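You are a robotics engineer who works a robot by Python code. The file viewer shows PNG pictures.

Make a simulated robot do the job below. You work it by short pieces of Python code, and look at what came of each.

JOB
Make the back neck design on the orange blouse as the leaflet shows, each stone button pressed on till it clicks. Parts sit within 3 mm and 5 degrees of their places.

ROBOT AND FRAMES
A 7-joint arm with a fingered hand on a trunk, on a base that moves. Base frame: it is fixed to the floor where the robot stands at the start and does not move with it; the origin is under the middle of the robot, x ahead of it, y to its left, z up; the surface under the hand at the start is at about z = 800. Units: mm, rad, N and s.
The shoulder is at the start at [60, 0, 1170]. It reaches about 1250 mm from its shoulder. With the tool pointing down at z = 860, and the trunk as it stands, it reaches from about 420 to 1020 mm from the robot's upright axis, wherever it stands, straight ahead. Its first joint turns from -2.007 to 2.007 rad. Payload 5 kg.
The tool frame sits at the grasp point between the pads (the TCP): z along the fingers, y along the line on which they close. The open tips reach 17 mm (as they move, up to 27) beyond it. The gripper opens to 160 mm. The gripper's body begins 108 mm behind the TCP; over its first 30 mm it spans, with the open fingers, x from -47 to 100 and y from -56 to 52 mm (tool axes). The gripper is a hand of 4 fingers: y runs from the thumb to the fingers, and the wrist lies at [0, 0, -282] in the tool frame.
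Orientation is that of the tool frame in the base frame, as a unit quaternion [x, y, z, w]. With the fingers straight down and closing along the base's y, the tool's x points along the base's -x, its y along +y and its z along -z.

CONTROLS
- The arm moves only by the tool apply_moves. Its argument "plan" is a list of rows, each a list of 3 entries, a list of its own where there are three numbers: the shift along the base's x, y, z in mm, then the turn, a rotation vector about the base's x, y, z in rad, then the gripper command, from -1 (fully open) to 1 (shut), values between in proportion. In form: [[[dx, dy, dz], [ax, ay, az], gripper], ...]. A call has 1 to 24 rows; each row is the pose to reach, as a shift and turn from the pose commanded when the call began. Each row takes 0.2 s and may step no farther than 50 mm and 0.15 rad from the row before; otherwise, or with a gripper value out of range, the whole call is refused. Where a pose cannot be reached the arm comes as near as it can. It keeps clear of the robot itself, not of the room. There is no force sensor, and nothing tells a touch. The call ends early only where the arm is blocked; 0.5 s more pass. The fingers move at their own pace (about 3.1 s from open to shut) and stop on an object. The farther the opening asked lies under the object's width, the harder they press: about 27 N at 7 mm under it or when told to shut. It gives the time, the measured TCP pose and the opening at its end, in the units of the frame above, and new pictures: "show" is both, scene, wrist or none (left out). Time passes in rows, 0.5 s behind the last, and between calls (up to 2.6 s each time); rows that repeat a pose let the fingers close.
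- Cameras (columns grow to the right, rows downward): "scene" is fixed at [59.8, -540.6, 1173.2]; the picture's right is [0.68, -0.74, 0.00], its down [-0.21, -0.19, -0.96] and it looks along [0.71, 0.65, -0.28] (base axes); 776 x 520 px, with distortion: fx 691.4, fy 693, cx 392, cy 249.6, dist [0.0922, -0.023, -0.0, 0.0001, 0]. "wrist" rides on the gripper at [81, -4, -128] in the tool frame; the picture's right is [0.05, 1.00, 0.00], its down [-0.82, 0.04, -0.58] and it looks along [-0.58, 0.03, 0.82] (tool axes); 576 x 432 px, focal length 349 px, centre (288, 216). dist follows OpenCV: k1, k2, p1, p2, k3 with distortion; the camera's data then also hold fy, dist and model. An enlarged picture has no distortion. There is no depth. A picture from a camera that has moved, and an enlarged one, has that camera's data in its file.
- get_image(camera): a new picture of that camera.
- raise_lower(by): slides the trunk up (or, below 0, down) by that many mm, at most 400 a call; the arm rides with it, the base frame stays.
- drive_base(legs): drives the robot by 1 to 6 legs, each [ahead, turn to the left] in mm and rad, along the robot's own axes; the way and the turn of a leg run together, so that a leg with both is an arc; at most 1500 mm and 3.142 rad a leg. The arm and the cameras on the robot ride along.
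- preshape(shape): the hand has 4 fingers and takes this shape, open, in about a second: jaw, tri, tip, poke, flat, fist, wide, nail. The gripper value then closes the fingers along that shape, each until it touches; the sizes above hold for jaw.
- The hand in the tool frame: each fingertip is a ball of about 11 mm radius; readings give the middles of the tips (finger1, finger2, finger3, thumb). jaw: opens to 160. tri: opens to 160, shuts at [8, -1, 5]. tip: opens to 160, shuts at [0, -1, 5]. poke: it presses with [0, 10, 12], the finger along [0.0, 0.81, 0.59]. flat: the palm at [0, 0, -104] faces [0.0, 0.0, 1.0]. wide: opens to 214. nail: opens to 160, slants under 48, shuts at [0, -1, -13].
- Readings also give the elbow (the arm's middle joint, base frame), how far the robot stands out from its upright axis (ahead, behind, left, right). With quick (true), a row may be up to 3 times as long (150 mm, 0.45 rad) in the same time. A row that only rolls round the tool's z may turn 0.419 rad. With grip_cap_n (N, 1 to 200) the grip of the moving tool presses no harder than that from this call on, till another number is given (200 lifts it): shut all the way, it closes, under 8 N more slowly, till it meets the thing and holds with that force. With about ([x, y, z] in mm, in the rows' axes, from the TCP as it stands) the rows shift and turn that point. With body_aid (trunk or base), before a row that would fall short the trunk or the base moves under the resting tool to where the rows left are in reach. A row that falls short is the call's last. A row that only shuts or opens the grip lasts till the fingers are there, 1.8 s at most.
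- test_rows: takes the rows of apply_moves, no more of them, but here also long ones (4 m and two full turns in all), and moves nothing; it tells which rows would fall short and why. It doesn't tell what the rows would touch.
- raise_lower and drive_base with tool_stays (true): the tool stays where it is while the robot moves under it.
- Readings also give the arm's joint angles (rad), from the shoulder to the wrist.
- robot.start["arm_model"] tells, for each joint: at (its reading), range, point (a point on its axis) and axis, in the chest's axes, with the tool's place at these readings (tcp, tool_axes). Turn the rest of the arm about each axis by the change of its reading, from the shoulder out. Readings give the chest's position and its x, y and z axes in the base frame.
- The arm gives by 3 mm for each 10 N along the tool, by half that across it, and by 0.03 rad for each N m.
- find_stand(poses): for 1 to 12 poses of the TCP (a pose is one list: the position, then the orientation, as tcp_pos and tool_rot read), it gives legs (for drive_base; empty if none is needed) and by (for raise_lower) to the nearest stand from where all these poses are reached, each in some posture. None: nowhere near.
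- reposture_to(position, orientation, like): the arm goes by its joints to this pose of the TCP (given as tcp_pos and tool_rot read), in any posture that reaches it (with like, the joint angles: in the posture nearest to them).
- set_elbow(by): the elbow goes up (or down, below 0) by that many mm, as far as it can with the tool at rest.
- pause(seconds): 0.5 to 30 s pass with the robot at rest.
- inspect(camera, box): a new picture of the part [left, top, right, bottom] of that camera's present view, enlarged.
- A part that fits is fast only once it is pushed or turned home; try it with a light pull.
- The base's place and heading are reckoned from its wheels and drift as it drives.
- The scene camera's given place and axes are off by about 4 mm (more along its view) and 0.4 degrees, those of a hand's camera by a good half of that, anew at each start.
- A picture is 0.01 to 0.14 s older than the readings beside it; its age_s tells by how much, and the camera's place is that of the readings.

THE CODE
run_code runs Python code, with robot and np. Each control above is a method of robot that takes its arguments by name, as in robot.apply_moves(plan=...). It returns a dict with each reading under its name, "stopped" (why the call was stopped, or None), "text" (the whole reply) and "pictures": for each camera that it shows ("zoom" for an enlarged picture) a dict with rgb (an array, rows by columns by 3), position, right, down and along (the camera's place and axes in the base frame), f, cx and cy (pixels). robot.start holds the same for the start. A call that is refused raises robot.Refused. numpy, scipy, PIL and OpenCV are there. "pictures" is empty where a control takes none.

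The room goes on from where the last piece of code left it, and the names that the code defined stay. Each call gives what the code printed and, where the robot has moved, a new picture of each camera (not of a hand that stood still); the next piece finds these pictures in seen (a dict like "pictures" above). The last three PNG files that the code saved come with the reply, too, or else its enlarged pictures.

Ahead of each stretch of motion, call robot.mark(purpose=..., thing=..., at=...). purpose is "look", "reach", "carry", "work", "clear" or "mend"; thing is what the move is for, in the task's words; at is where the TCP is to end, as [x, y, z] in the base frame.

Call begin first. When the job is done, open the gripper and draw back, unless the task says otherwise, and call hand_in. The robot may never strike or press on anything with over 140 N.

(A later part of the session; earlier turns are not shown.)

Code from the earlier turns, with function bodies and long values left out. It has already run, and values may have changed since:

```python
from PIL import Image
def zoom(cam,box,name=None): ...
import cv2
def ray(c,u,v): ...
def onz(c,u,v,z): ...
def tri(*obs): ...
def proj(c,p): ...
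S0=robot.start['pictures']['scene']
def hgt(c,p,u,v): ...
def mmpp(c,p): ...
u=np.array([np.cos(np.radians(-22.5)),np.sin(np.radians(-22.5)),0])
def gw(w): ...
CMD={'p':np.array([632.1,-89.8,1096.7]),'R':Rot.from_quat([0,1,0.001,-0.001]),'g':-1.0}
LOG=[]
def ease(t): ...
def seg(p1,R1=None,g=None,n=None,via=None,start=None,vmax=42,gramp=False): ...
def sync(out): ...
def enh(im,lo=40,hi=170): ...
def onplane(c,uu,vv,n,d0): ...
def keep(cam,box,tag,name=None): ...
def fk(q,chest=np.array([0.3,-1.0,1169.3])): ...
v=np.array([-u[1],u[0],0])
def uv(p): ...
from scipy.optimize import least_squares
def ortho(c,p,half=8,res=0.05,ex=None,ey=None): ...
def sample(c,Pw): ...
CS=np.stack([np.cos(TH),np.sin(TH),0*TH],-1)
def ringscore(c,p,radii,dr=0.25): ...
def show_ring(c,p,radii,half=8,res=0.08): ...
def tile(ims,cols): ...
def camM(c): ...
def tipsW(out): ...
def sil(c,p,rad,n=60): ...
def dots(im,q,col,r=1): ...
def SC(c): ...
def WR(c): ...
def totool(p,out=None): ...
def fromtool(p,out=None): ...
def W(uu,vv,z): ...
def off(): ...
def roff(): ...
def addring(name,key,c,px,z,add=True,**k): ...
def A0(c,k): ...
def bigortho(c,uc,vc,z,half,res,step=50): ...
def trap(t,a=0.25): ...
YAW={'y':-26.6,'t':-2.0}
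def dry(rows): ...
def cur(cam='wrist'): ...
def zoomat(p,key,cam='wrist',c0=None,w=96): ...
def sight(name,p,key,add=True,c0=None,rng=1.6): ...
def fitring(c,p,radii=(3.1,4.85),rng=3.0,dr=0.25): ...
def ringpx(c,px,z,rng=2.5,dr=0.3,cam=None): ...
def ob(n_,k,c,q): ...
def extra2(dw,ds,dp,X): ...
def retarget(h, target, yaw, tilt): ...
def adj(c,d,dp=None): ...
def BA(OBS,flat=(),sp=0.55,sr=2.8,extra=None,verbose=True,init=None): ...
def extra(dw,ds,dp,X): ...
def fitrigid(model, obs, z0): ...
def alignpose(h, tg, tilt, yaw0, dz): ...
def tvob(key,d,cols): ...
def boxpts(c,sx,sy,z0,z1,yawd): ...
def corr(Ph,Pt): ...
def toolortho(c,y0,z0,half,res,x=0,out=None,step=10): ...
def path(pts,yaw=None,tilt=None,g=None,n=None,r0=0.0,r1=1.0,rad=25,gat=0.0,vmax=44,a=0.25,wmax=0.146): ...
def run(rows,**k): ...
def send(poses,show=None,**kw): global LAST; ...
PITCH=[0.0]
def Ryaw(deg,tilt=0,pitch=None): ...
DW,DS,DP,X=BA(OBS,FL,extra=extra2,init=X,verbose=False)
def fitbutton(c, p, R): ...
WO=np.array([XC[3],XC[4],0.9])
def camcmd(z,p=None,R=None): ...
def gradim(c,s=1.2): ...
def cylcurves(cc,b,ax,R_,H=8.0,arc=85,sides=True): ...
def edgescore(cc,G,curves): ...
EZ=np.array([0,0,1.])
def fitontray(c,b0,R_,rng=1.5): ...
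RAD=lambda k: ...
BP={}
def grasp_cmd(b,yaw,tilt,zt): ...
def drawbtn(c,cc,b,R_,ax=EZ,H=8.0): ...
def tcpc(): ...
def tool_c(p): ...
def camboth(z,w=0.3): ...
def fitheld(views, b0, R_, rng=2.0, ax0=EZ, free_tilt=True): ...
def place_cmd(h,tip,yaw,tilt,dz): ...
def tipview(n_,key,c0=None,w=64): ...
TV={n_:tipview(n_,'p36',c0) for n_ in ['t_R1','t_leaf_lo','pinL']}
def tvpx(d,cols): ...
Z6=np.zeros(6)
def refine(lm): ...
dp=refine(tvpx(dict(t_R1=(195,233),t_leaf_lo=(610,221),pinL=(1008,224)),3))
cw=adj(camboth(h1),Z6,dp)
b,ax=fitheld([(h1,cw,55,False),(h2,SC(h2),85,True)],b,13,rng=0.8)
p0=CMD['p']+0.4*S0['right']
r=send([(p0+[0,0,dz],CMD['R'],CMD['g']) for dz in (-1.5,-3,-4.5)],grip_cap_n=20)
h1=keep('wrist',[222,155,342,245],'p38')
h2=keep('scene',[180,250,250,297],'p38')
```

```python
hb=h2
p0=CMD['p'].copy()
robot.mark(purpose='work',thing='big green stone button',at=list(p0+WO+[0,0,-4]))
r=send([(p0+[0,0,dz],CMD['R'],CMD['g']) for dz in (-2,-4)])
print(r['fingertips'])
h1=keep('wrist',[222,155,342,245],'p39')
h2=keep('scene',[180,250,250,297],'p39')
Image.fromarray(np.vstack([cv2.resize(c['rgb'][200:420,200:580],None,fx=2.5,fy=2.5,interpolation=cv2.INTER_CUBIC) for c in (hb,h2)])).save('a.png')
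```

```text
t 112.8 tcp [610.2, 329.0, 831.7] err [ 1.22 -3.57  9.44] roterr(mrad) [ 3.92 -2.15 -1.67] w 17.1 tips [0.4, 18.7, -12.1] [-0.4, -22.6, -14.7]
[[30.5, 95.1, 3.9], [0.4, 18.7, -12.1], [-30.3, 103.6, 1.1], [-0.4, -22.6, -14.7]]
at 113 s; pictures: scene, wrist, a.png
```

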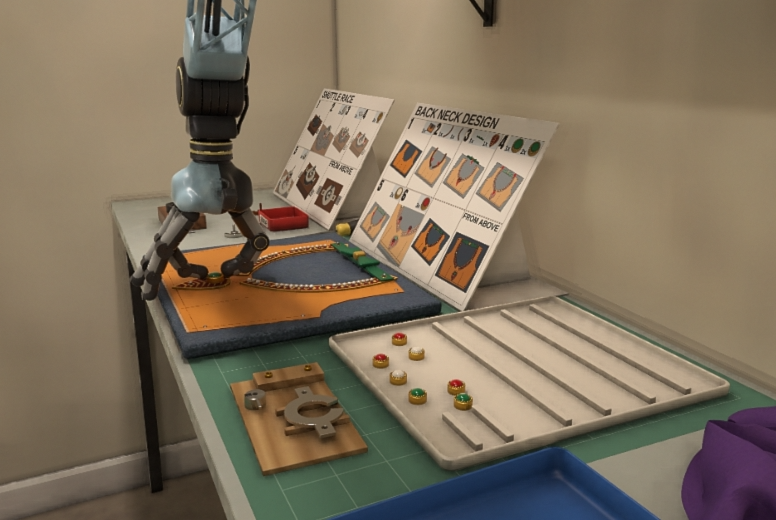

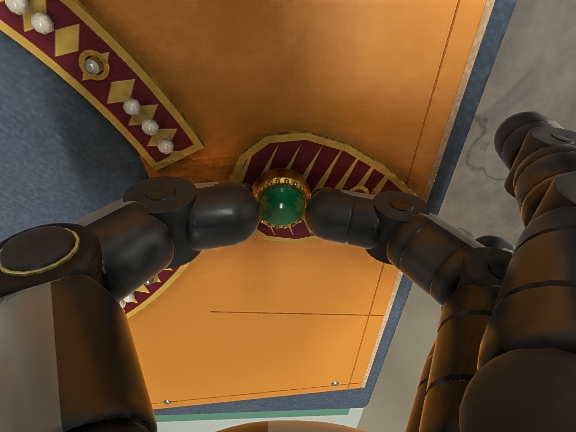

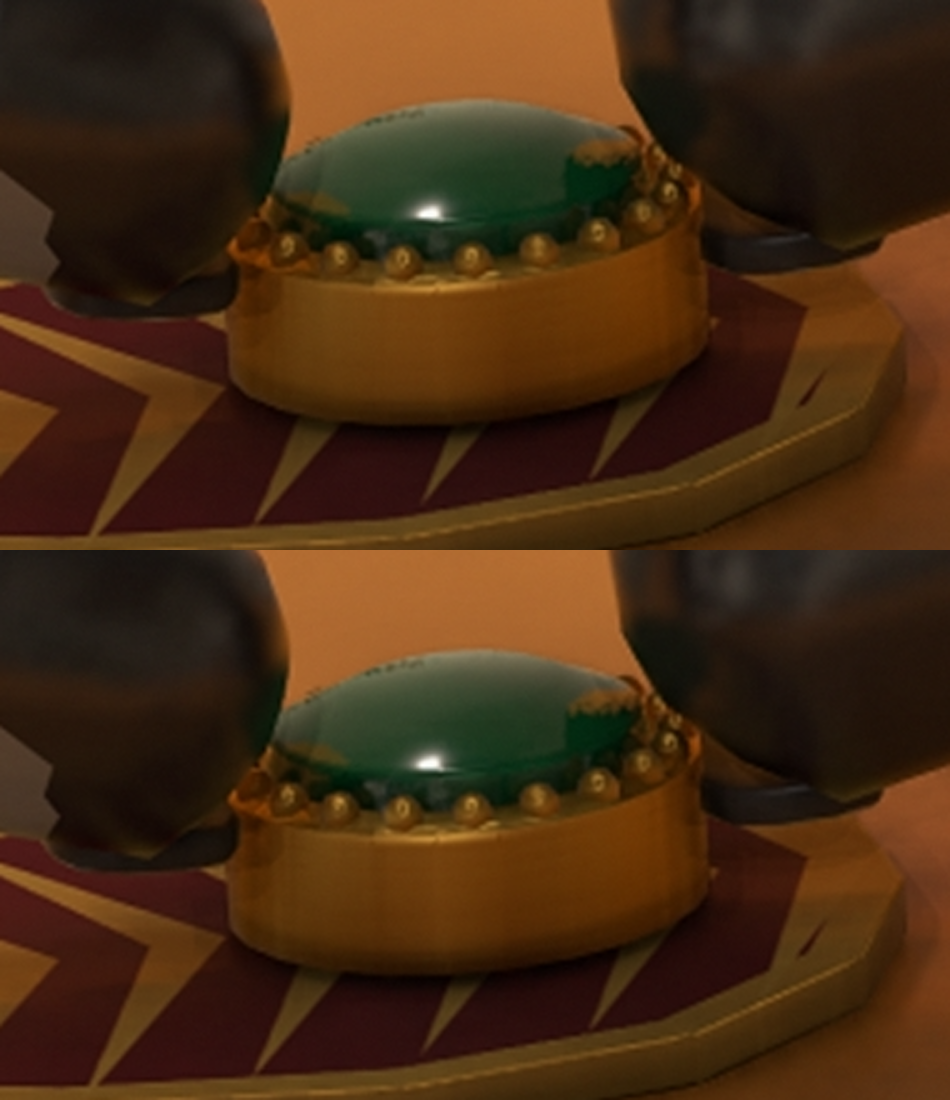

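```python
p0=CMD['p'].copy();p0[2]=831.6-0.6+1.8
robot.mark(purpose='work',thing='big green stone button',at=list(p0+WO))
r=send([(p0+[0,0,dz],CMD['R'],CMD['g']) for dz in (-6,-2,0)],grip_cap_n=8)
print(r['fingertips'])
h2=keep('scene',[180,250,250,297],'p40')
Image.fromarray(np.vstack([cv2.resize(c['rgb'][200:420,200:580],None,fx=2.5,fy=2.5,interpolation=cv2.INTER_CUBIC) for c in (hb,h2)])).save('a.png')
```

```text
t 113.9 tcp [609.5, 329.7, 832.2] err [ 0.52 -2.87 -0.6 ] roterr(mrad) [ 3.33  2.33 -3.26] w 14.9 tips [-0.3, 16.7, -10.7] [0.4, -22.9, -13.5]
[[30.2, 94.5, 5.5], [-0.3, 16.7, -10.7], [-30.3, 103.6, 1.1], [0.4, -22.9, -13.5]]
at 114 s; pictures: scene, wrist, a.png
```

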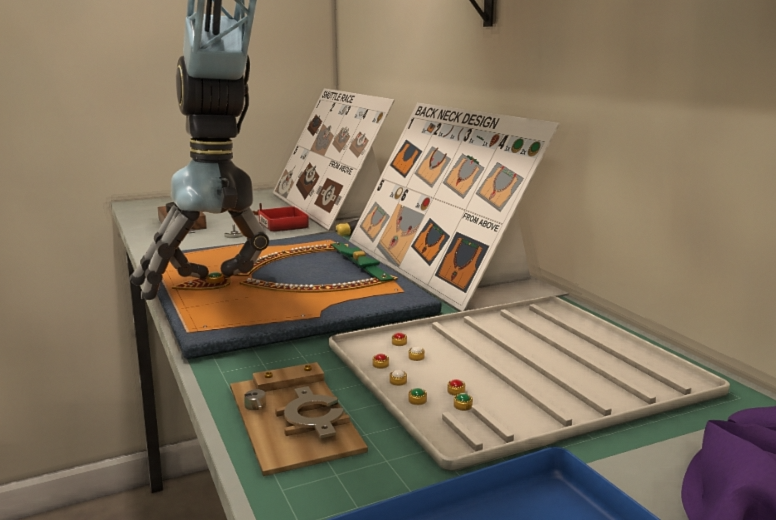

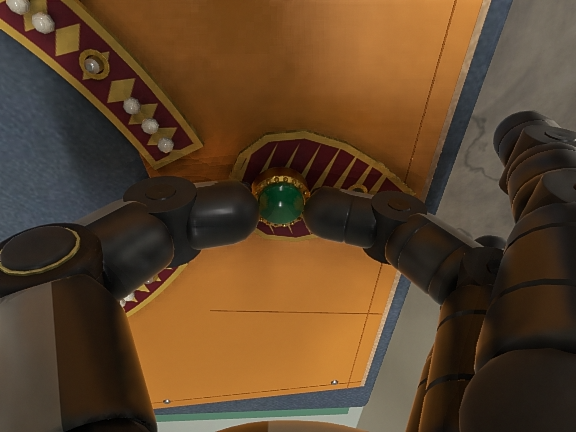

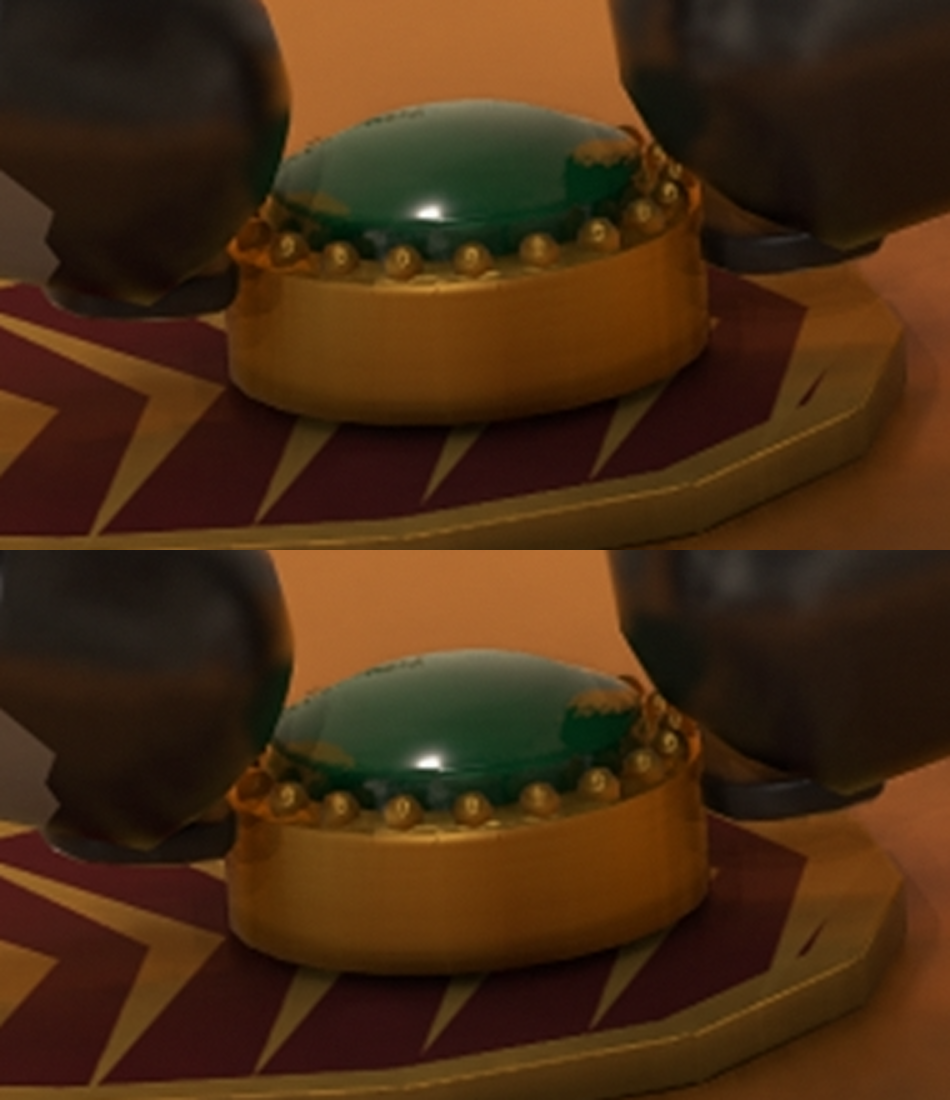

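```python
from scipy.spatial import cKDTree
def sph(c,r,n=260):
    i=np.arange(n)+0.5;ph_=np.arccos(1-2*i/n);th=np.pi*(1+5**.5)*i
    return np.array(c)+r*np.c_[np.cos(th)*np.sin(ph_),np.sin(th)*np.sin(ph_),np.cos(ph_)]
def cylx(c,r,hx):
    return np.array([[c[0]+x,c[1]+r*np.cos(t),c[2]+r*np.sin(t)] for x in np.linspace(-hx,hx,9) for t in np.linspace(0,2*np.pi,30)])
def handpts(w,sag=((124,-14.5),(115,-5.5),(109,-2))):
    yf=w/2+10;yt=-w/2-14;P_=[]
    for s in np.linspace(0,1,6):P_+=[sph([0,yf+25.5*s,-11.7-9.3*s],10.5),sph([0,yt-25.5*s,-13.8-6.7*s],12.7)]
    P_+=[cylx([0,yf+25.5,-21],10.5,11),cylx([0,yt-25.5,-20.5],13,13.5),cylx([0,yt-47,-58],17,17)]
    P_.append(np.array([[x,y,0.8] for x in np.linspace(-6.5,6.5,6) for y in np.linspace(yf-6.5,yf+5,6)]))
    P_.append(np.array([[x,y,1.0-2*(y-yt+3)/12.5] for x in np.linspace(-7,7,6) for y in np.linspace(yt-3,yt+8.5,6)]))
    S_=[sph([x,y,z],10.8) for x in (-30,30) for y,z in sag]
    return np.vstack(P_),np.vstack(S_)
def boxuv(u0,u1,v0,v1,z0,z1,st=2.0):
    U=np.arange(u0,u1+.01,min(st,u1-u0));V=np.arange(v0,v1+.01,min(st,v1-v0));Z=np.arange(z1,z0,-st)
    P_=[(a,b,z1) for a in U for b in V]+[(a,b,z) for z in Z for a in U for b in (v0,v1)]+[(a,b,z) for z in Z for a in (u0,u1) for b in V]
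    P_=np.array(P_);return P_[:,:1]*u+P_[:,1:2]*v+P_[:,2:]*EZ
def btnpts(b,R_):
    return np.vstack([b+CS*R_+[0,0,z] for z in (2,4,6,8)]+[b+CS*(R_-1.3)+[0,0,9.8]]+[b+CS*(R_-2.7)*np.cos(t)+[0,0,8.5+5*np.sin(t)] for t in np.linspace(0,1.5,6)])
STATIC=np.vstack([boxuv(532,536,-12,296,803,814),boxuv(532,890,292,296,803,814),boxuv(532,890,-13,-9,803,814)]+[boxuv(a,a+7.5,3,279,803,811.5) for a in (677,727,787)]+[boxuv(573,580,1,68,803,811.5),boxuv(608,615.5,1,68,803,811.5),
   boxuv(385,497,40,232,801,809,4),boxuv(420,490,70,185,809,822,4),boxuv(420,498,200,242,809,830,4),boxuv(395,420,155,200,809,824,4),boxuv(360,718,322,500,801,823,4),boxuv(400,645,-48,-42,801,818,3)])
def clear_pick(k,left,yaw,tilt=-6,zt=808.3):
    O=np.vstack([STATIC]+[btnpts(BP[j],10) for j in left if j!=k]);O=O[np.linalg.norm(O[:,:2]-BP[k][:2],axis=1)<160];T_=cKDTree(O)
    out=[]
    for y_ in np.atleast_1d(yaw):
        t=grasp_cmd(BP[k],y_,tilt,zt)+WO;Rn=Ryaw(y_,tilt)
        H1,S1_=handpts(26);H2,_=handpts(12)
        out.append((y_,T_.query(t+Rn.apply(np.vstack([H1,H2])))[0].min(),T_.query(t+Rn.apply(S1_))[0].min()))
    return np.array(out)
left=['g2','g1','W1','W2','R1','R2','R3']
for k in list(left):
    o=clear_pick(k,left,np.arange(-120,91,10));print(k,' '.join('%d:%.1f/%.1f'%tuple(x) for x in o if x[1]>1.5));left.remove(k)
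zoom('scene',[220,350,380,480],'a.png')
```

```text
g2 -120:2.4/1.3 -110:2.7/2.4 40:2.2/0.5 50:4.3/0.6 60:6.6/0.6 70:7.0/0.7 80:2.2/0.4 90:1.6/0.9
g1 -40:2.2/0.3 10:1.7/0.2 20:1.8/0.4
W1 -40:6.9/0.7 -30:4.8/0.3 -20:4.0/0.2 -10:5.4/0.3 0:7.6/0.1 10:11.1/0.4 20:8.7/0.9 30:4.1/0.6 40:1.8/0.4
W2 -40:2.1/0.3 -30:4.8/0.2 -20:4.1/0.3 -10:5.5/5.6 0:3.3/1.0 50:2.0/0.4 80:1.8/0.6 90:2.2/0.4
R1 -120:13.9/0.2 -110:15.4/0.4 -100:12.6/0.2 -90:2.7/0.3 -40:3.0/0.7 -30:2.3/0.4 -20:2.2/0.5 -10:2.6/0.3 0:3.4/0.4 10:4.4/0.5 20:6.3/0.2 30:4.4/0.8 40:1.9/0.1 70:1.8/0.3
R2 -40:1.9/0.7 -30:11.4/0.2 -20:21.0/0.2 -10:15.1/0.2 0:10.6/0.0 10:9.2/0.6 20:6.3/0.8 30:4.0/0.8 40:2.8/0.4 50:1.9/0.5 80:1.6/0.4 90:2.1/0.2
R3 -120:14.7/0.4 -110:15.0/0.6 -100:14.6/0.5 -90:11.1/0.3 -80:2.1/0.2 0:6.2/3.3 10:13.2/0.4 20:8.2/2.9 30:3.7/3.5 40:1.6/0.3
at 114 s; pictures: a.png
```

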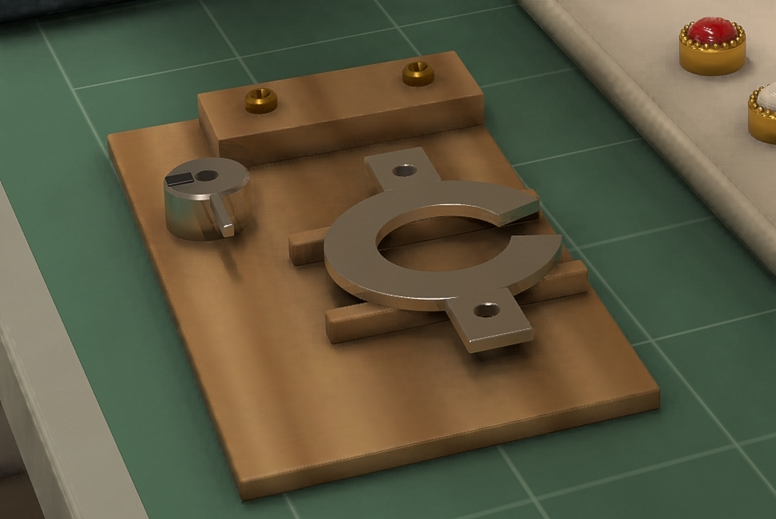

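```python
print(CMD['p'],CMD['g'], YAW, PITCH, WO)
print({k:np.round(uv(v),1) for k,v in BP.items()})
c=cur('scene');Image.fromarray(c['rgb']).save('s.png')
z=keep('scene',[345,322,485,416],'S','tray.png')
```

```text
[608.98 332.57 832.8 ] 1.0 {'y': 67.5, 't': -3.3} [0.0] [ 2.69 -1.49  0.9 ]
{'G': array([568.6, 257.1, 803.5]), 'R1': array([616.3, 256.9, 803.5]), 'R2': array([568.6, 209.1, 803.5]), 'W1': array([616.7, 209. , 803.5]), 'W2': array([568.8, 161.1, 803.5]), 'g1': array([569. , 113.2, 803.5]), 'R3': array([617.2, 113.3, 803.5]), 'g2': array([607.5,  82.4, 803.5])}
at 114 s; pictures: s.png, tray.png
```

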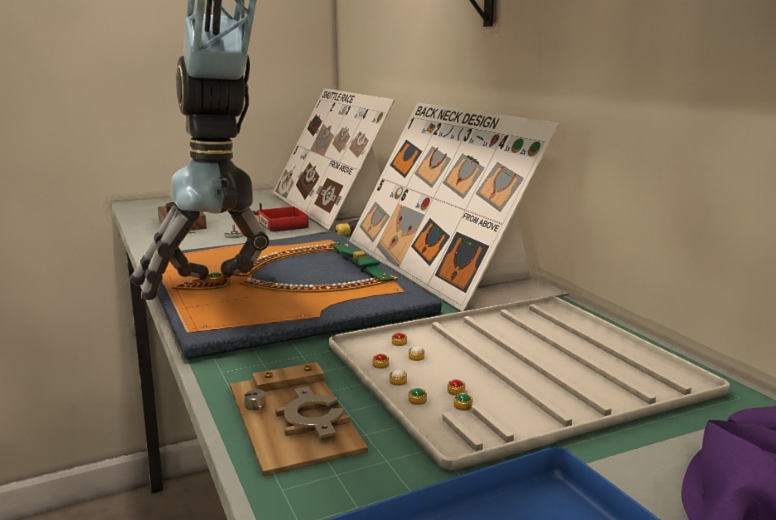

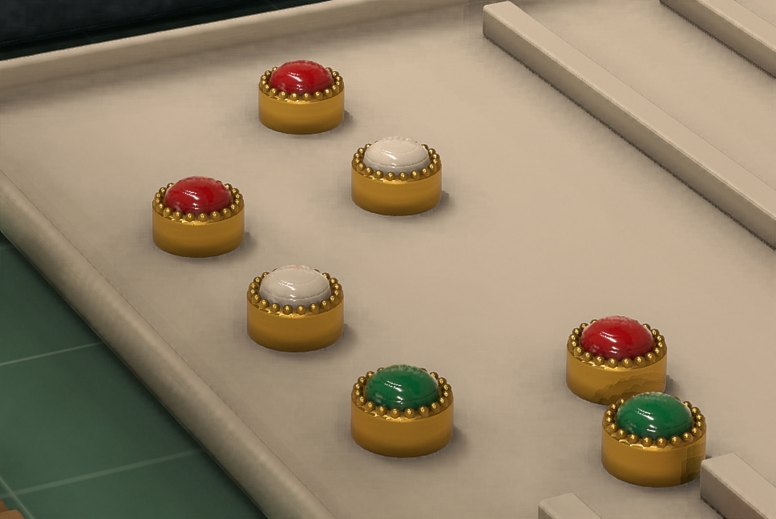

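```python
for k in ['g2','g1','W1','W2','R1','R2','R3']:
    b,s=fitontray(z,BP[k],10);print(k,b-BP[k],s)
zoom('scene',[355,100,565,310],'leaf.png')
zoom('scene',[435,225,505,300],'leaf2.png');
```

```text
g2 [-0.  0.  0.] 292.42329493777834
g1 [0. 0. 0.] 288.8861636125505
W1 [ 0. -0.  0.] 336.50662146664854
W2 [0.01 0.01 0.  ] 300.0606429513838
R1 [-0. -0.  0.] 342.1168356369162
R2 [-0. -0.  0.] 307.8657648922346
R3 [0. 0. 0.] 291.171904322388
at 114 s; pictures: leaf.png, leaf2.png
```

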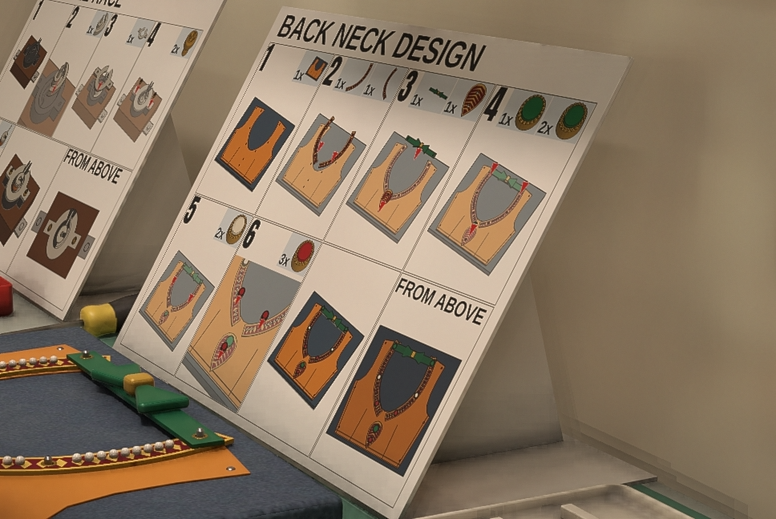

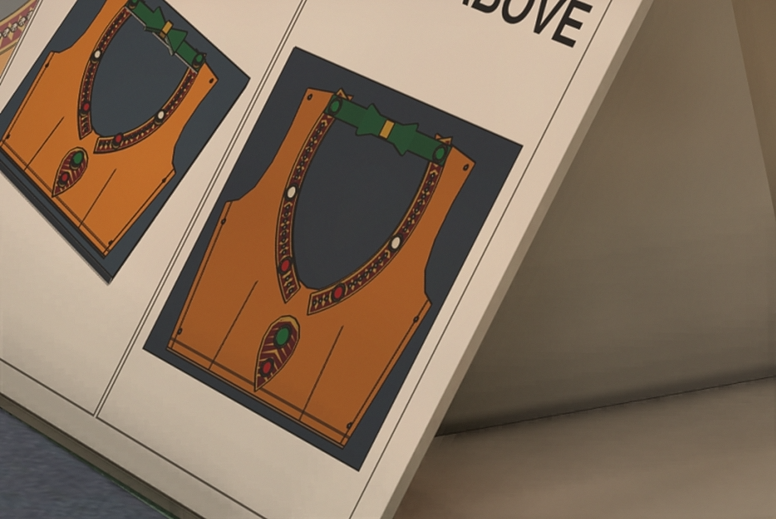

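```python
left=['g2','g1','W1','W2','R1','R2','R3']
for t_ in (-6,-9):
    print(t_);print(np.round(clear_pick('g2',left,np.arange(40,80,5),t_,808.3),1))
for t_ in (-6,-9):
    print(t_);print(np.round(clear_pick('g1',left[1:],np.arange(-50,80,10),t_,808.3),1))
print(LOG[-6:][0].keys())
for L in LOG[-12:]: print(L['time_s'],L['tcp_pos'],L['grip_width'],L['fingertips'])
print(RAD('G'),RAD('g1'))
```

```text
-6
[[40.   2.2  0.5]
 [45.   3.3  0.7]
 [50.   4.3  0.6]
 [55.   5.4  0.5]
 [60.   6.6  0.6]
 [65.   7.4  0.5]
 [70.   7.   0.7]
 [75.   4.5  0.3]]
-9
[[40.   2.   0.5]
 [45.   2.8  0.4]
 [50.   3.8  0.4]
 [55.   4.5  0.7]
 [60.   4.7  0.8]
 [65.   5.2  0.4]
 [70.   5.3  1. ]
 [75.   4.4  0.8]]
-6
[[-50.    0.5   9.9]
 [-40.    2.2   0.3]
 [-30.    0.3   0.2]
 [-20.    0.3   0.4]
 [-10.    0.4   2.9]
 [  0.    0.5   0.3]
 [ 10.    1.7   0.2]
 [ 20.    1.8   0.4]
 [ 30.    0.7   0.4]
 [ 40.    0.4   0.3]
 [ 50.    0.2   0.3]
 [ 60.    0.1   0.4]
 [ 70.    0.1   0.1]]
-9
[[-50.    0.4  13.1]
 [-40.    1.1   4.2]
 [-30.    0.4   1.6]
 [-20.    0.3   2.6]
 [-10.    0.5   6.3]
 [  0.    0.5   0.7]
 [ 10.    0.8   0.3]
 [ 20.    0.5   0.7]
 [ 30.    0.8   0.7]
 [ 40.    0.7   0.6]
 [ 50.    0.1   0.2]
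 [ 60.    0.2   0.4]
 [ 70.    0.1   0.2]]
dict_keys(['stopped', 'text', 'time_s', 'tcp_pos', 'tool_rot', 'grip_width', 'shape', 'fingertips', 'joint angles', 'elbow', "joints allow a turn about the tool's z of", 'trunk travel left (down, up)', 'robot x, y, heading', 'stands out', 'chest position', 'chest axes'])
96.7 [595.1, 340.9, 835.5] 41.0 [[30.1, 99.9, 2.0], [-0.2, 32.0, -11.4], [-30.4, 99.3, 2.6], [-0.1, -34.4, -14.4]]
97.5 [592.7, 336.2, 831.9] 41.0 [[30.1, 99.9, 2.0], [-0.2, 32.0, -11.4], [-30.4, 99.3, 2.6], [-0.1, -34.4, -14.4]]
98.5 [593.1, 336.8, 826.4] 41.0 [[30.1, 99.9, 2.0], [-0.2, 32.0, -11.4], [-30.4, 99.3, 2.6], [-0.1, -34.4, -14.4]]
100.5 [592.6, 336.5, 847.0] 53.1 [[29.7, 123.9, -15.5], [0.0, 37.0, -7.8], [-29.8, 125.1, -15.0], [0.4, -39.1, -9.7]]
104.2 [620.7, 20.9, 808.6] 31.1 [[30.0, 124.2, -13.6], [0.2, 26.1, -12.3], [-29.9, 122.0, -11.9], [0.5, -29.2, -13.6]]
105.7 [619.8, 23.2, 809.1] 16.9 [[30.2, 110.6, -4.1], [0.4, 18.7, -12.1], [-30.8, 116.5, -7.8], [0.7, -22.6, -14.7]]
107.1 [621.4, 21.1, 846.2] 16.9 [[30.0, 95.7, 4.7], [0.4, 18.7, -12.1], [-29.9, 105.8, 0.5], [0.7, -22.6, -14.7]]
110.3 [608.5, 330.0, 838.4] 16.9 [[30.0, 95.7, 4.7], [0.4, 18.7, -12.1], [-29.9, 105.8, 0.5], [0.7, -22.6, -14.7]]
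111.3 [610.4, 331.2, 832.7] 16.9 [[30.0, 95.7, 4.7], [0.4, 18.7, -12.1], [-29.9, 105.8, 0.5], [0.7, -22.6, -14.7]]
112.1 [610.1, 329.0, 832.1] 16.3 [[30.5, 95.1, 3.9], [0.4, 18.7, -12.1], [-30.4, 104.8, 1.3], [0.7, -22.6, -14.7]]
112.8 [610.2, 329.0, 831.7] 17.1 [[30.5, 95.1, 3.9], [0.4, 18.7, -12.1], [-30.3, 103.6, 1.1], [-0.4, -22.6, -14.7]]
113.9 [609.5, 329.7, 832.2] 14.9 [[30.2, 94.5, 5.5], [-0.3, 16.7, -10.7], [-30.3, 103.6, 1.1], [0.4, -22.9, -13.5]]
13.0 10.0
at 114 s; pictures: none, as the robot has not moved
```

```python
def clear_pick2(k,left,yaw,tilt=-6,zt=808.3,w=19,sag=((124,-14.5),(115,-5.5))):
    O=np.vstack([STATIC]+[btnpts(BP[j],10) for j in left if j!=k]);O=O[np.linalg.norm(O[:,:2]-BP[k][:2],axis=1)<160];T_=cKDTree(O)
    out=[]
    for y_ in np.atleast_1d(yaw):
        t=grasp_cmd(BP[k],y_,tilt,zt)+WO;Rn=Ryaw(y_,tilt)
        H1,S1_=handpts(w,sag);H2,_=handpts(11)
        H=t+Rn.apply(np.vstack([H1,H2]));S=t+Rn.apply(S1_)
        d,i=T_.query(H);j=d.argmin();ds,is_=T_.query(S);js=ds.argmin()
        print(y_,'pinch %.1f'%d[j],np.round(uv(O[i[j]])),'spare %.1f'%ds[js],np.round(uv(O[is_[js]])),'low',np.round(H[:,2].min(),1),np.round(S[:,2].min(),1))
print('g2');clear_pick2('g2',left,np.arange(35,80,5))
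print('g1');clear_pick2('g1',left[1:],np.arange(-80,50,10))
```

```text
g2
35 pinch 0.8 [615.  67. 812.] spare 0.4 [490. 110. 822.] low 804.5 815.0
40 pinch 2.1 [615.  67. 812.] spare 0.9 [490. 102. 818.] low 804.5 815.0
45 pinch 3.2 [615.  67. 812.] spare 0.7 [480.  94. 822.] low 804.5 815.0
50 pinch 4.2 [615.  67. 812.] spare 0.6 [484.  98. 822.] low 804.5 815.0
55 pinch 5.2 [615.  67. 812.] spare 0.5 [490.  86. 818.] low 804.5 815.0
60 pinch 6.4 [615.  67. 812.] spare 0.9 [490. 126. 818.] low 804.5 815.0
65 pinch 7.6 [614.  68. 808.] spare 0.5 [484. 122. 822.] low 804.5 815.0
70 pinch 7.4 [579.  68. 810.] spare 0.7 [490.  98. 822.] low 804.5 815.0
75 pinch 5.7 [579.  68. 810.] spare 0.8 [490.  90. 818.] low 804.5 815.0
g1
-80 pinch 0.3 [536.  96. 812.] spare 3.6 [683. 151. 812.] low 804.5 815.0
-70 pinch 0.4 [532.  76. 814.] spare 3.8 [677. 169. 812.] low 804.5 815.0
-60 pinch 0.1 [536.  78. 812.] spare 3.0 [615. 218. 813.] low 804.5 815.0
-50 pinch 0.5 [532.  70. 812.] spare 13.1 [609. 216. 812.] low 804.5 815.0
-40 pinch 3.2 [536.  60. 814.] spare 4.2 [625. 212. 813.] low 804.5 815.0
-30 pinch 0.4 [577.  68. 812.] spare 3.4 [616. 218. 813.] low 804.5 815.0
-20 pinch 0.2 [575.  65. 812.] spare 1.0 [534. 228. 814.] low 804.5 815.0
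-10 pinch 0.3 [577.  67. 812.] spare 5.6 [498. 228. 830.] low 804.5 815.0
0 pinch 0.4 [580.  61. 812.] spare 0.3 [498. 220. 826.] low 804.5 815.0
10 pinch 2.5 [580.  67. 812.] spare 0.6 [476. 200. 818.] low 804.5 815.0
20 pinch 3.5 [608.  68. 812.] spare 0.9 [472. 185. 818.] low 804.5 815.0
30 pinch 2.7 [608.  68. 812.] spare 0.4 [492. 204. 830.] low 804.5 815.0
40 pinch 0.4 [618. 103. 812.] spare 0.3 [456. 150. 822.] low 804.5 815.0
at 114 s; pictures: none, as the robot has not moved
```

```python
PITCH[0]=0
p0=CMD['p'].copy()
pg=grasp_cmd(BP['g2'],62,-9,808.5)
robot.mark(purpose='clear',thing='big green stone button',at=list(map(float,p0+[0,0,25]+WO)))
r=send([(p0,CMD['R'],gw(21)),(p0+[0,0,3],CMD['R'],gw(21))],grip_cap_n=8)
print(r['fingertips'])
if not r['stopped'] and r['grip_width']>19.5:
    robot.mark(purpose='reach',thing='small green stone button',at=list(map(float,pg+WO)))
    rows=path([p0+[0,0,38],pg+[0,0,55],pg+[0,0,14]],62,-9,gw(21),r0=0.15,r1=0.8,rad=20)
    print(len(rows));r=run(rows);print(r['fingertips'])
    keep('wrist',[188,130,388,280],'g2a','w.png');keep('scene',[380,340,520,434],'g2a','s1.png');keep('scene',[170,250,250,304],'Gdone','s2.png')
```

```text
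t 115.4 tcp [611.4, 330.6, 836.8] err [ 2.42 -1.97  1.  ] roterr(mrad) [ 1.75  1.2  -0.46] w 21.2 tips [0.2, 20.7, -11.7] [0.2, -24.0, -14.4]
[[29.6, 121.3, -12.1], [0.2, 20.7, -11.7], [-30.3, 118.0, -9.0], [0.2, -24.0, -14.4]]
17
t 119.2 tcp [590.1, -156.5, 822.1] err [ 1.62 -2.83  0.5 ] roterr(mrad) [2.5  2.77 1.42] w 21.6 tips [0.2, 20.7, -11.7] [-0.4, -24.0, -13.5]
[[29.6, 123.9, -13.0], [0.2, 20.7, -11.7], [-30.1, 118.6, -9.9], [-0.4, -24.0, -13.5]]
at 119 s; pictures: scene, wrist, w.png, s1.png, s2.png
```

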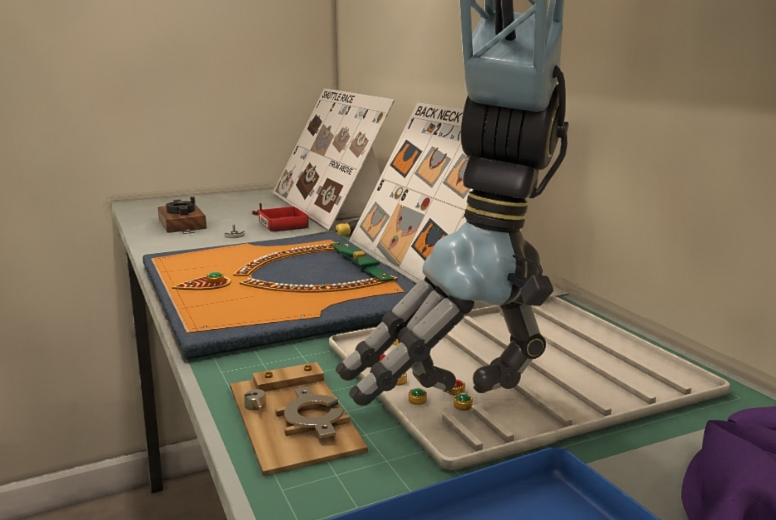

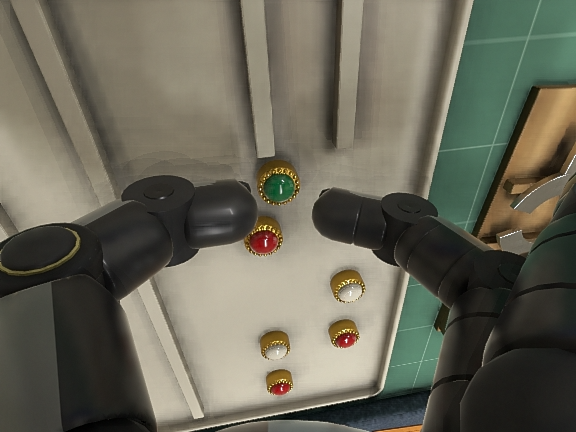

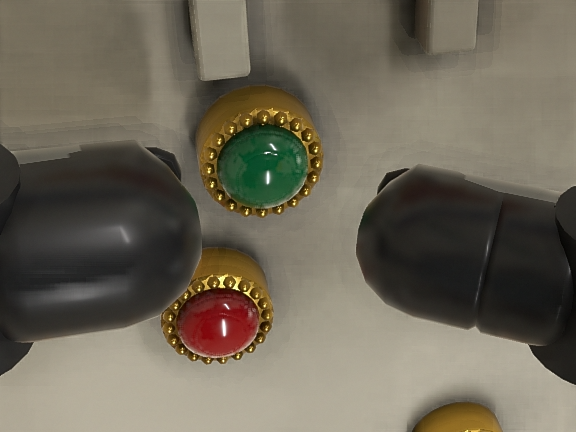

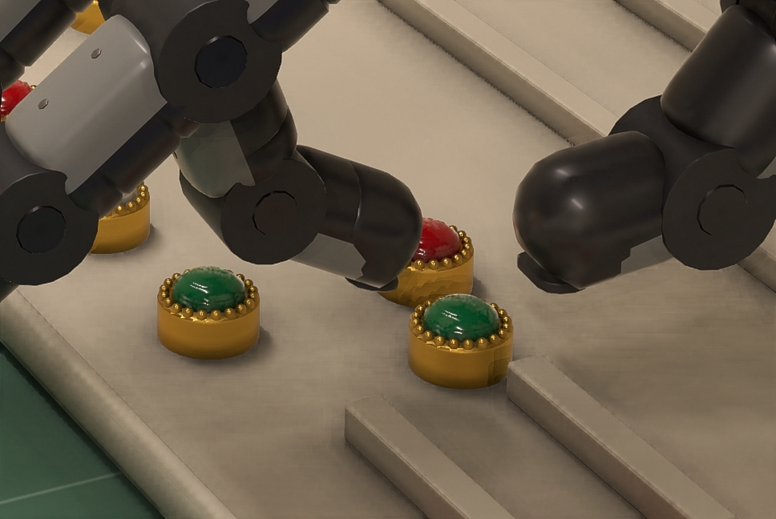

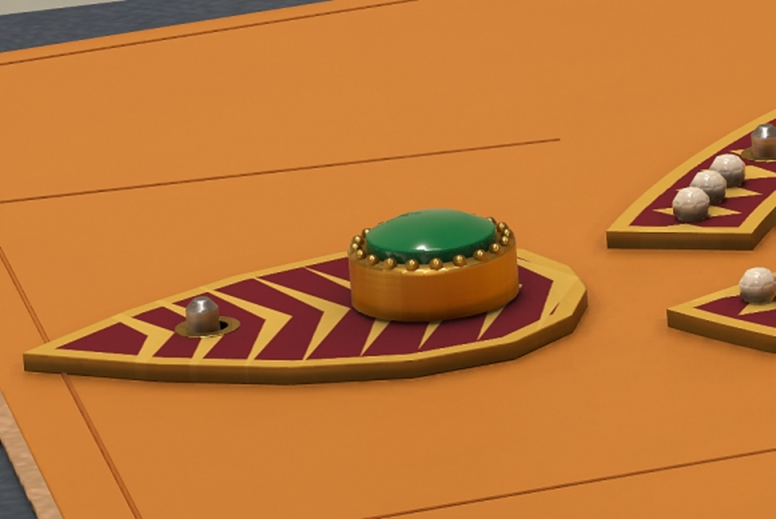

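```python
h1=keep('wrist',[240,145,320,215],'g2a')
h2=keep('scene',[433,380,493,420],'g2a')
cc=camboth(h1)
b,ax=fitheld([(h1,cc,70,False),(h2,SC(h2),85,True)],BP['g2'],10,free_tilt=False)
Image.fromarray(drawbtn(h1,cc,BP['g2'],10)).save('w.png')
Gf=keep('scene',[190,260,240,294],'Gdone')
bG,axG=fitheld([(Gf,SC(Gf),85,True)],np.r_[X['t_leaf_hi'][:2],826.4],13,rng=0.3,free_tilt=False)
Image.fromarray(drawbtn(Gf,SC(Gf),np.r_[X['t_leaf_hi'][:2],826.3],13)).save('s1.png')
```

```text
score 272.9 shift [ 1.45  0.94 -1.06] axis deg [-0.13  0.08] tool [-1.21 -5.92 19.37]
score 274.7 shift [ 5.1   8.2  -3.36] axis deg [0.08 0.01] tool [-448.99  205.02   31.92]
at 119 s; pictures: w.png, s1.png
```

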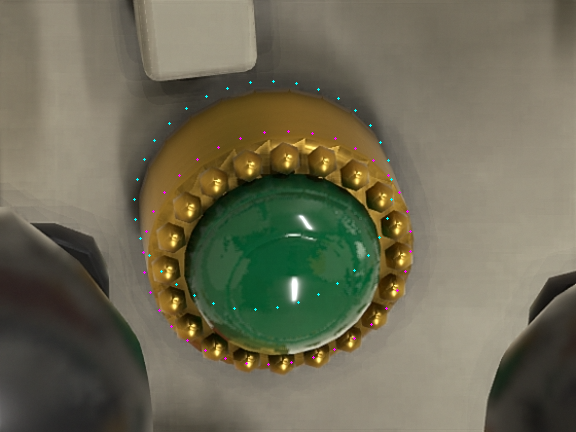

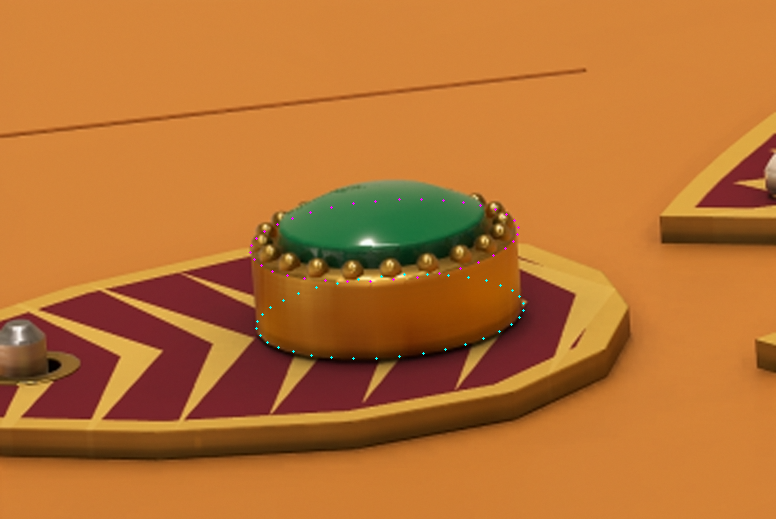

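```python
pg=grasp_cmd(BP['g2']+[0.7,0.5,0],62,-9,808.5)
robot.mark(purpose='reach',thing='small green stone button',at=list(map(float,pg+WO)))
r=run(path([pg],n=3));print(r['fingertips'])
if not r['stopped']:
    robot.mark(purpose='carry',thing='small green stone button',at=list(map(float,pg+[0,0,40]+WO)))
    R_=CMD['R']
    r=send([(pg,R_,1.0)]+[(pg+[0,0,d],R_,1.0) for d in (6,14,24,34,40)],grip_cap_n=8);print(r['fingertips'])
    h1=keep('wrist',[232,160,332,235],'g2h','w.png')
    q=proj(SC(cur('scene')),tcpc());print(q)
    h2=keep('scene',[int(q[0])-40,int(q[1])-27,int(q[0])+40,int(q[1])+27],'g2h','s1.png')
```

```text
t 120.0 tcp [590.3, -155.4, 808.1] err [ 1.12 -2.23  0.5 ] roterr(mrad) [2.5  2.77 1.42] w 21.6 tips [0.2, 20.7, -11.7] [-0.4, -24.0, -13.5]
[[29.6, 123.9, -13.0], [0.2, 20.7, -11.7], [-30.1, 118.6, -9.9], [-0.4, -24.0, -13.5]]
t 122.3 tcp [591.7, -155.2, 848.6] err [ 2.52 -2.03  1.  ] roterr(mrad) [0.79 1.75 1.5 ] w 11.2 tips [-0.7, 16.5, -10.3] [0.3, -20.5, -14.2]
[[30.6, 95.0, 4.0], [-0.7, 16.5, -10.3], [-29.2, 101.0, 0.8], [0.3, -20.5, -14.2]]
[462.12 366.46]
at 122 s; pictures: scene, wrist, w.png, s1.png
```

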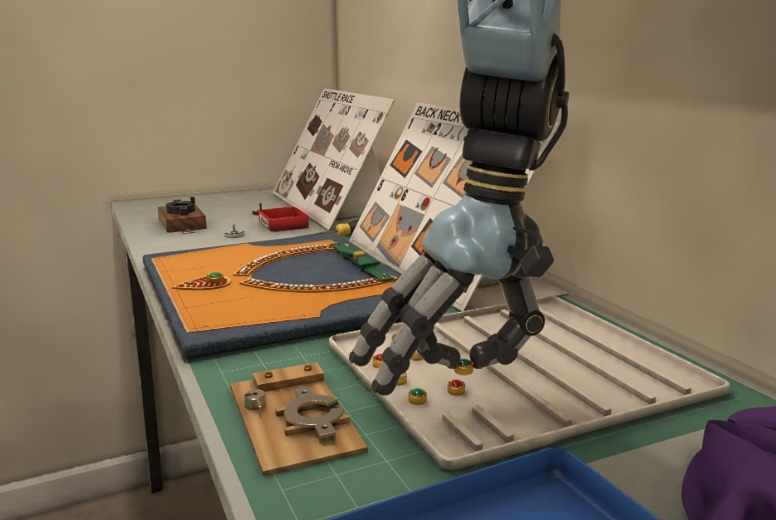

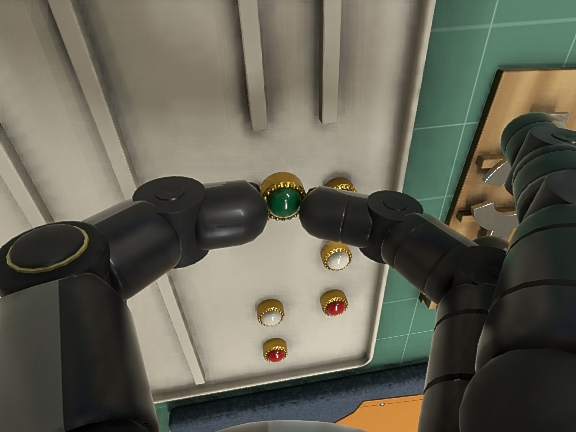

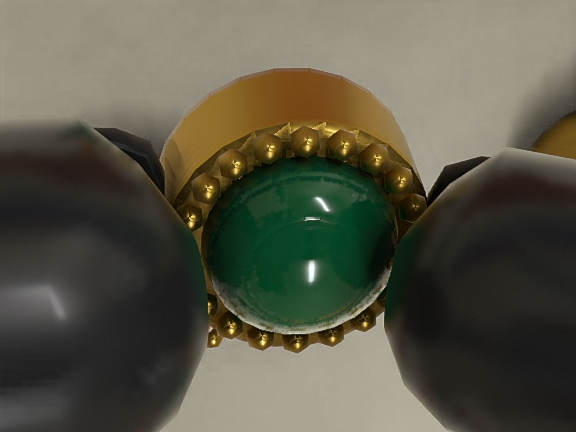

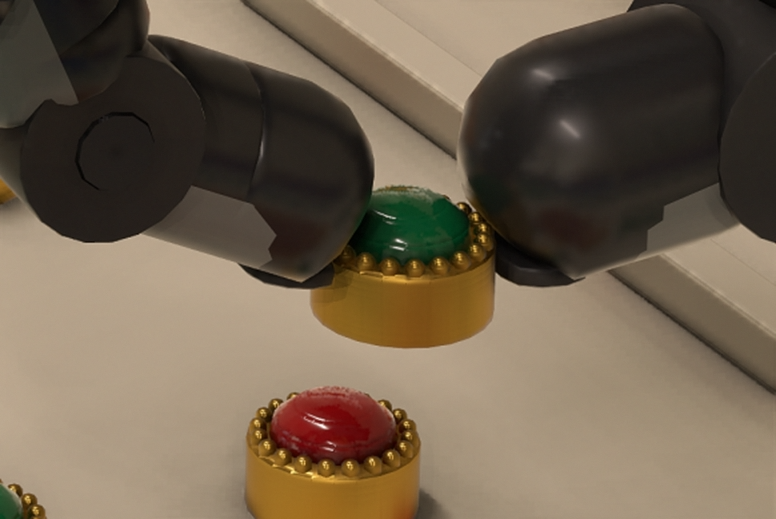

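```python
b0=BP['g2']+[0.7,0.5,40]
b,ax=fitheld([(h1,camboth(h1),55,False),(h2,SC(h2),85,True)],b0,10)
h=tool_c(b);axT=CMD['R'].inv().apply(ax);print(h,axT,np.degrees(np.arctan2(axT[1],-axT[2])),np.degrees(np.arctan2(axT[0],-axT[2])))
Image.fromarray(drawbtn(h1,camboth(h1),b,10,ax)).save('w.png');Image.fromarray(drawbtn(h2,SC(h2),b,10,ax)).save('s1.png')
zoom('scene',[365,262,415,296],'s2.png');
```

```text
score 468.9 shift [-0.63  0.23  0.66] axis deg [-3.53 -2.08] tool [ 0.4  -1.97  4.08]
[ 0.4  -1.97  4.08] [ 0.06  0.19 -0.98] 11.143119232380828 3.5654795180989205
at 122 s; pictures: w.png, s1.png, s2.png
```

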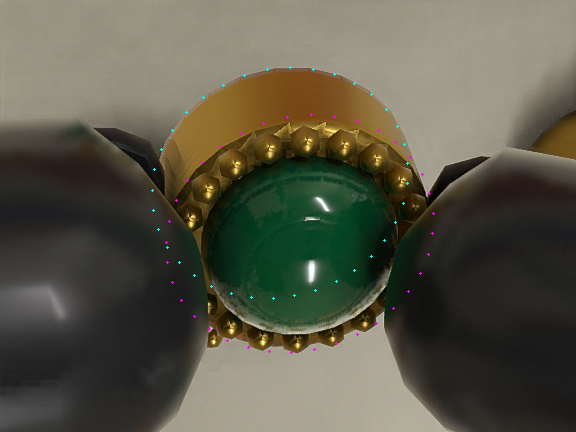

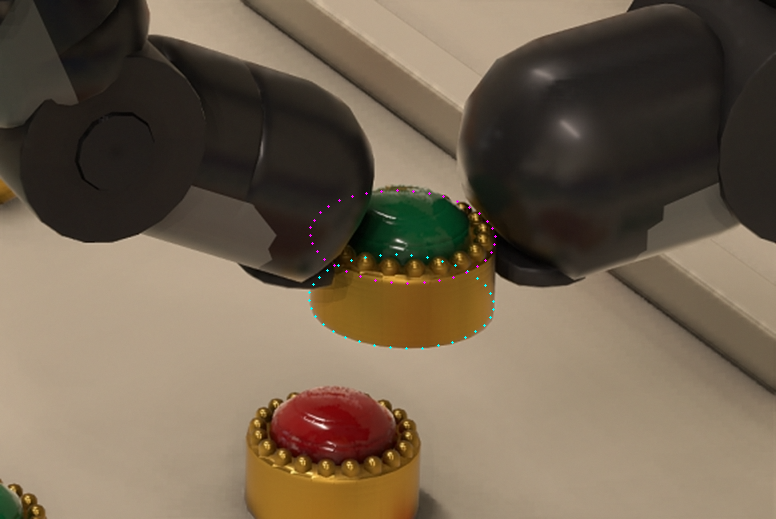

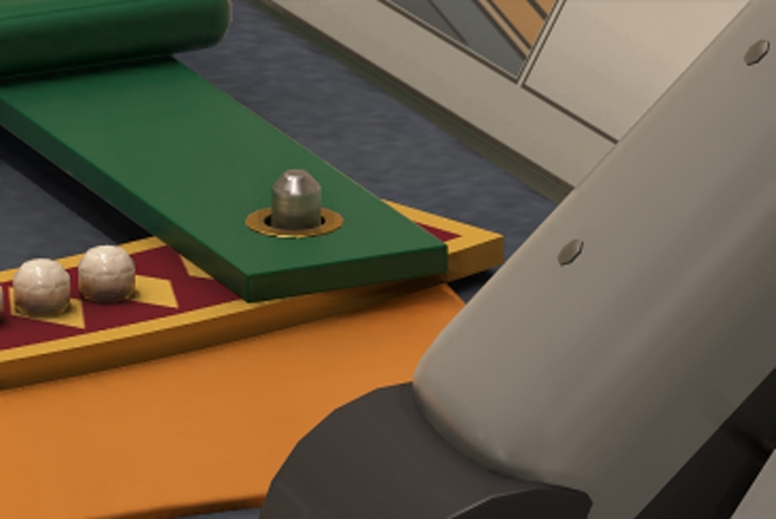

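```python
b,ax=fitheld([(h1,camboth(h1),55,False),(h2,SC(h2),85,True)],b0,10,free_tilt=False)
h=tool_c(b);print(h)
ph=place_cmd(h,X['t_R3'],36,-9,3.5)
robot.mark(purpose='carry',thing='small green stone button',at=list(map(float,ph+WO)))
p0=CMD['p'].copy()
rows=path([p0*0.85+ph*0.15+[0,0,16],ph+[0,0,24],ph],36,-9,r0=0.05,r1=0.8,rad=30,n=14)
print(send(rows,test=True))
r=run(rows);print(r['fingertips'])
def heldviews(tag,w=36):
    h1=keep('wrist',[232,160,332,235],tag)
    q=proj(SC(cur('scene')),tcpc()-[0,0,3])
    h2=keep('scene',[int(q[0])-w,int(q[1])-w*2//3,int(q[0])+w,int(q[1])+w*2//3],tag)
    return h1,h2
h1,h2=heldviews('g2p',30)
b0=tcpc()+CMD['R'].apply(h)
b,ax=fitheld([(h1,camboth(h1),55,False),(h2,SC(h2),85,True)],b0,10,rng=1.2,free_tilt=False)
print('button - stud',b-X['t_R3'])
im=drawbtn(h2,SC(h2),b,10,ax);dots(im,proj(SC(h2),X['t_R3']+CS[::6]*1.1),(0,255,0),1)
Image.fromarray(drawbtn(h1,camboth(h1),b,10,ax)).save('w.png');Image.fromarray(im).save('s1.png')
```

```text
score 448.6 shift [-0.58  0.24  0.06] axis deg [-0.12 -0.04] tool [ 0.36 -2.11  4.67]
[ 0.36 -2.11  4.67]
every row is in reach
fingertips at the last pose, as now bent (base frame): [[714.0, 208.0, 853.0], [786.0, 159.0, 855.0], [759.0, 246.0, 857.0], [807.0, 130.0, 852.0]]
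t 125.6 tcp [794.6, 147.6, 840.9] err [ 2.05 -2.86  0.07] roterr(mrad) [0.27 1.68 0.05] w 11.1 tips [-0.7, 16.5, -10.3] [0.3, -20.5, -14.2]
[[30.2, 94.4, 3.8], [-0.7, 16.5, -10.3], [-30.2, 93.8, 3.9], [0.3, -20.5, -14.2]]
score 517.0 shift [ 0.55  0.19 -0.91] axis deg [ 0.31 -0.23] tool [-0.19 -2.42  5.54]
button - stud [0.55 0.19 2.59]
at 126 s; pictures: scene, wrist, w.png, s1.png
```

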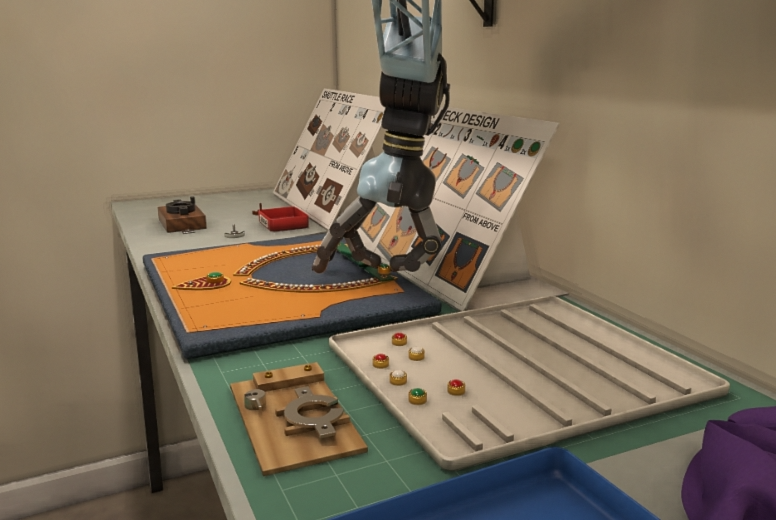

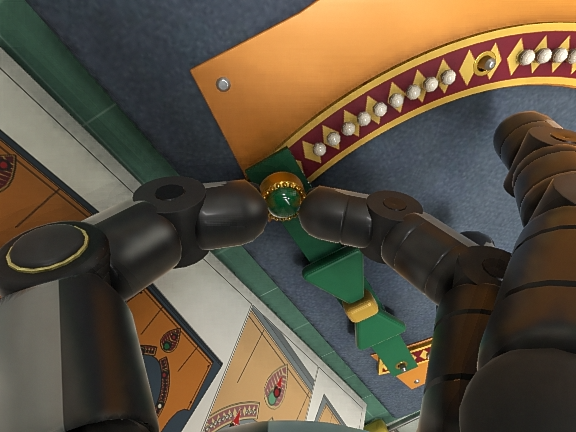

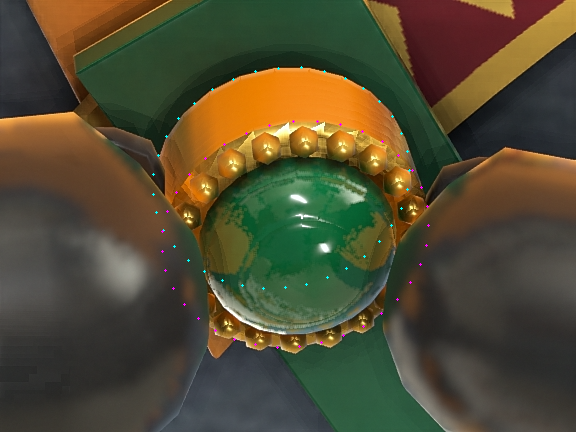

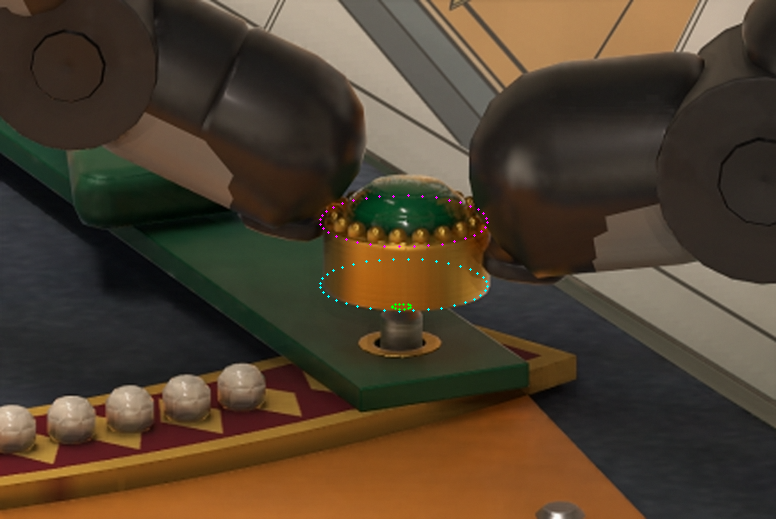

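```python
c0=cur()
TV={n:tipview(n,'g2p',c0) for n in ['t_R2','pinR','t_L3','pinL3']}
TV={k:v for k,v in TV.items() if v is not None};print(TV.keys())
ims=[t[1] for t in TV.values()]
while len(ims)%2: ims.append(np.zeros_like(ims[0]))
Image.fromarray(np.vstack([np.hstack(ims[i:i+2]) for i in range(0,len(ims),2)])).save('tv.png')
```

```text
dict_keys(['t_R2', 'pinR', 't_L3', 'pinL3'])
at 126 s; pictures: tv.png
```

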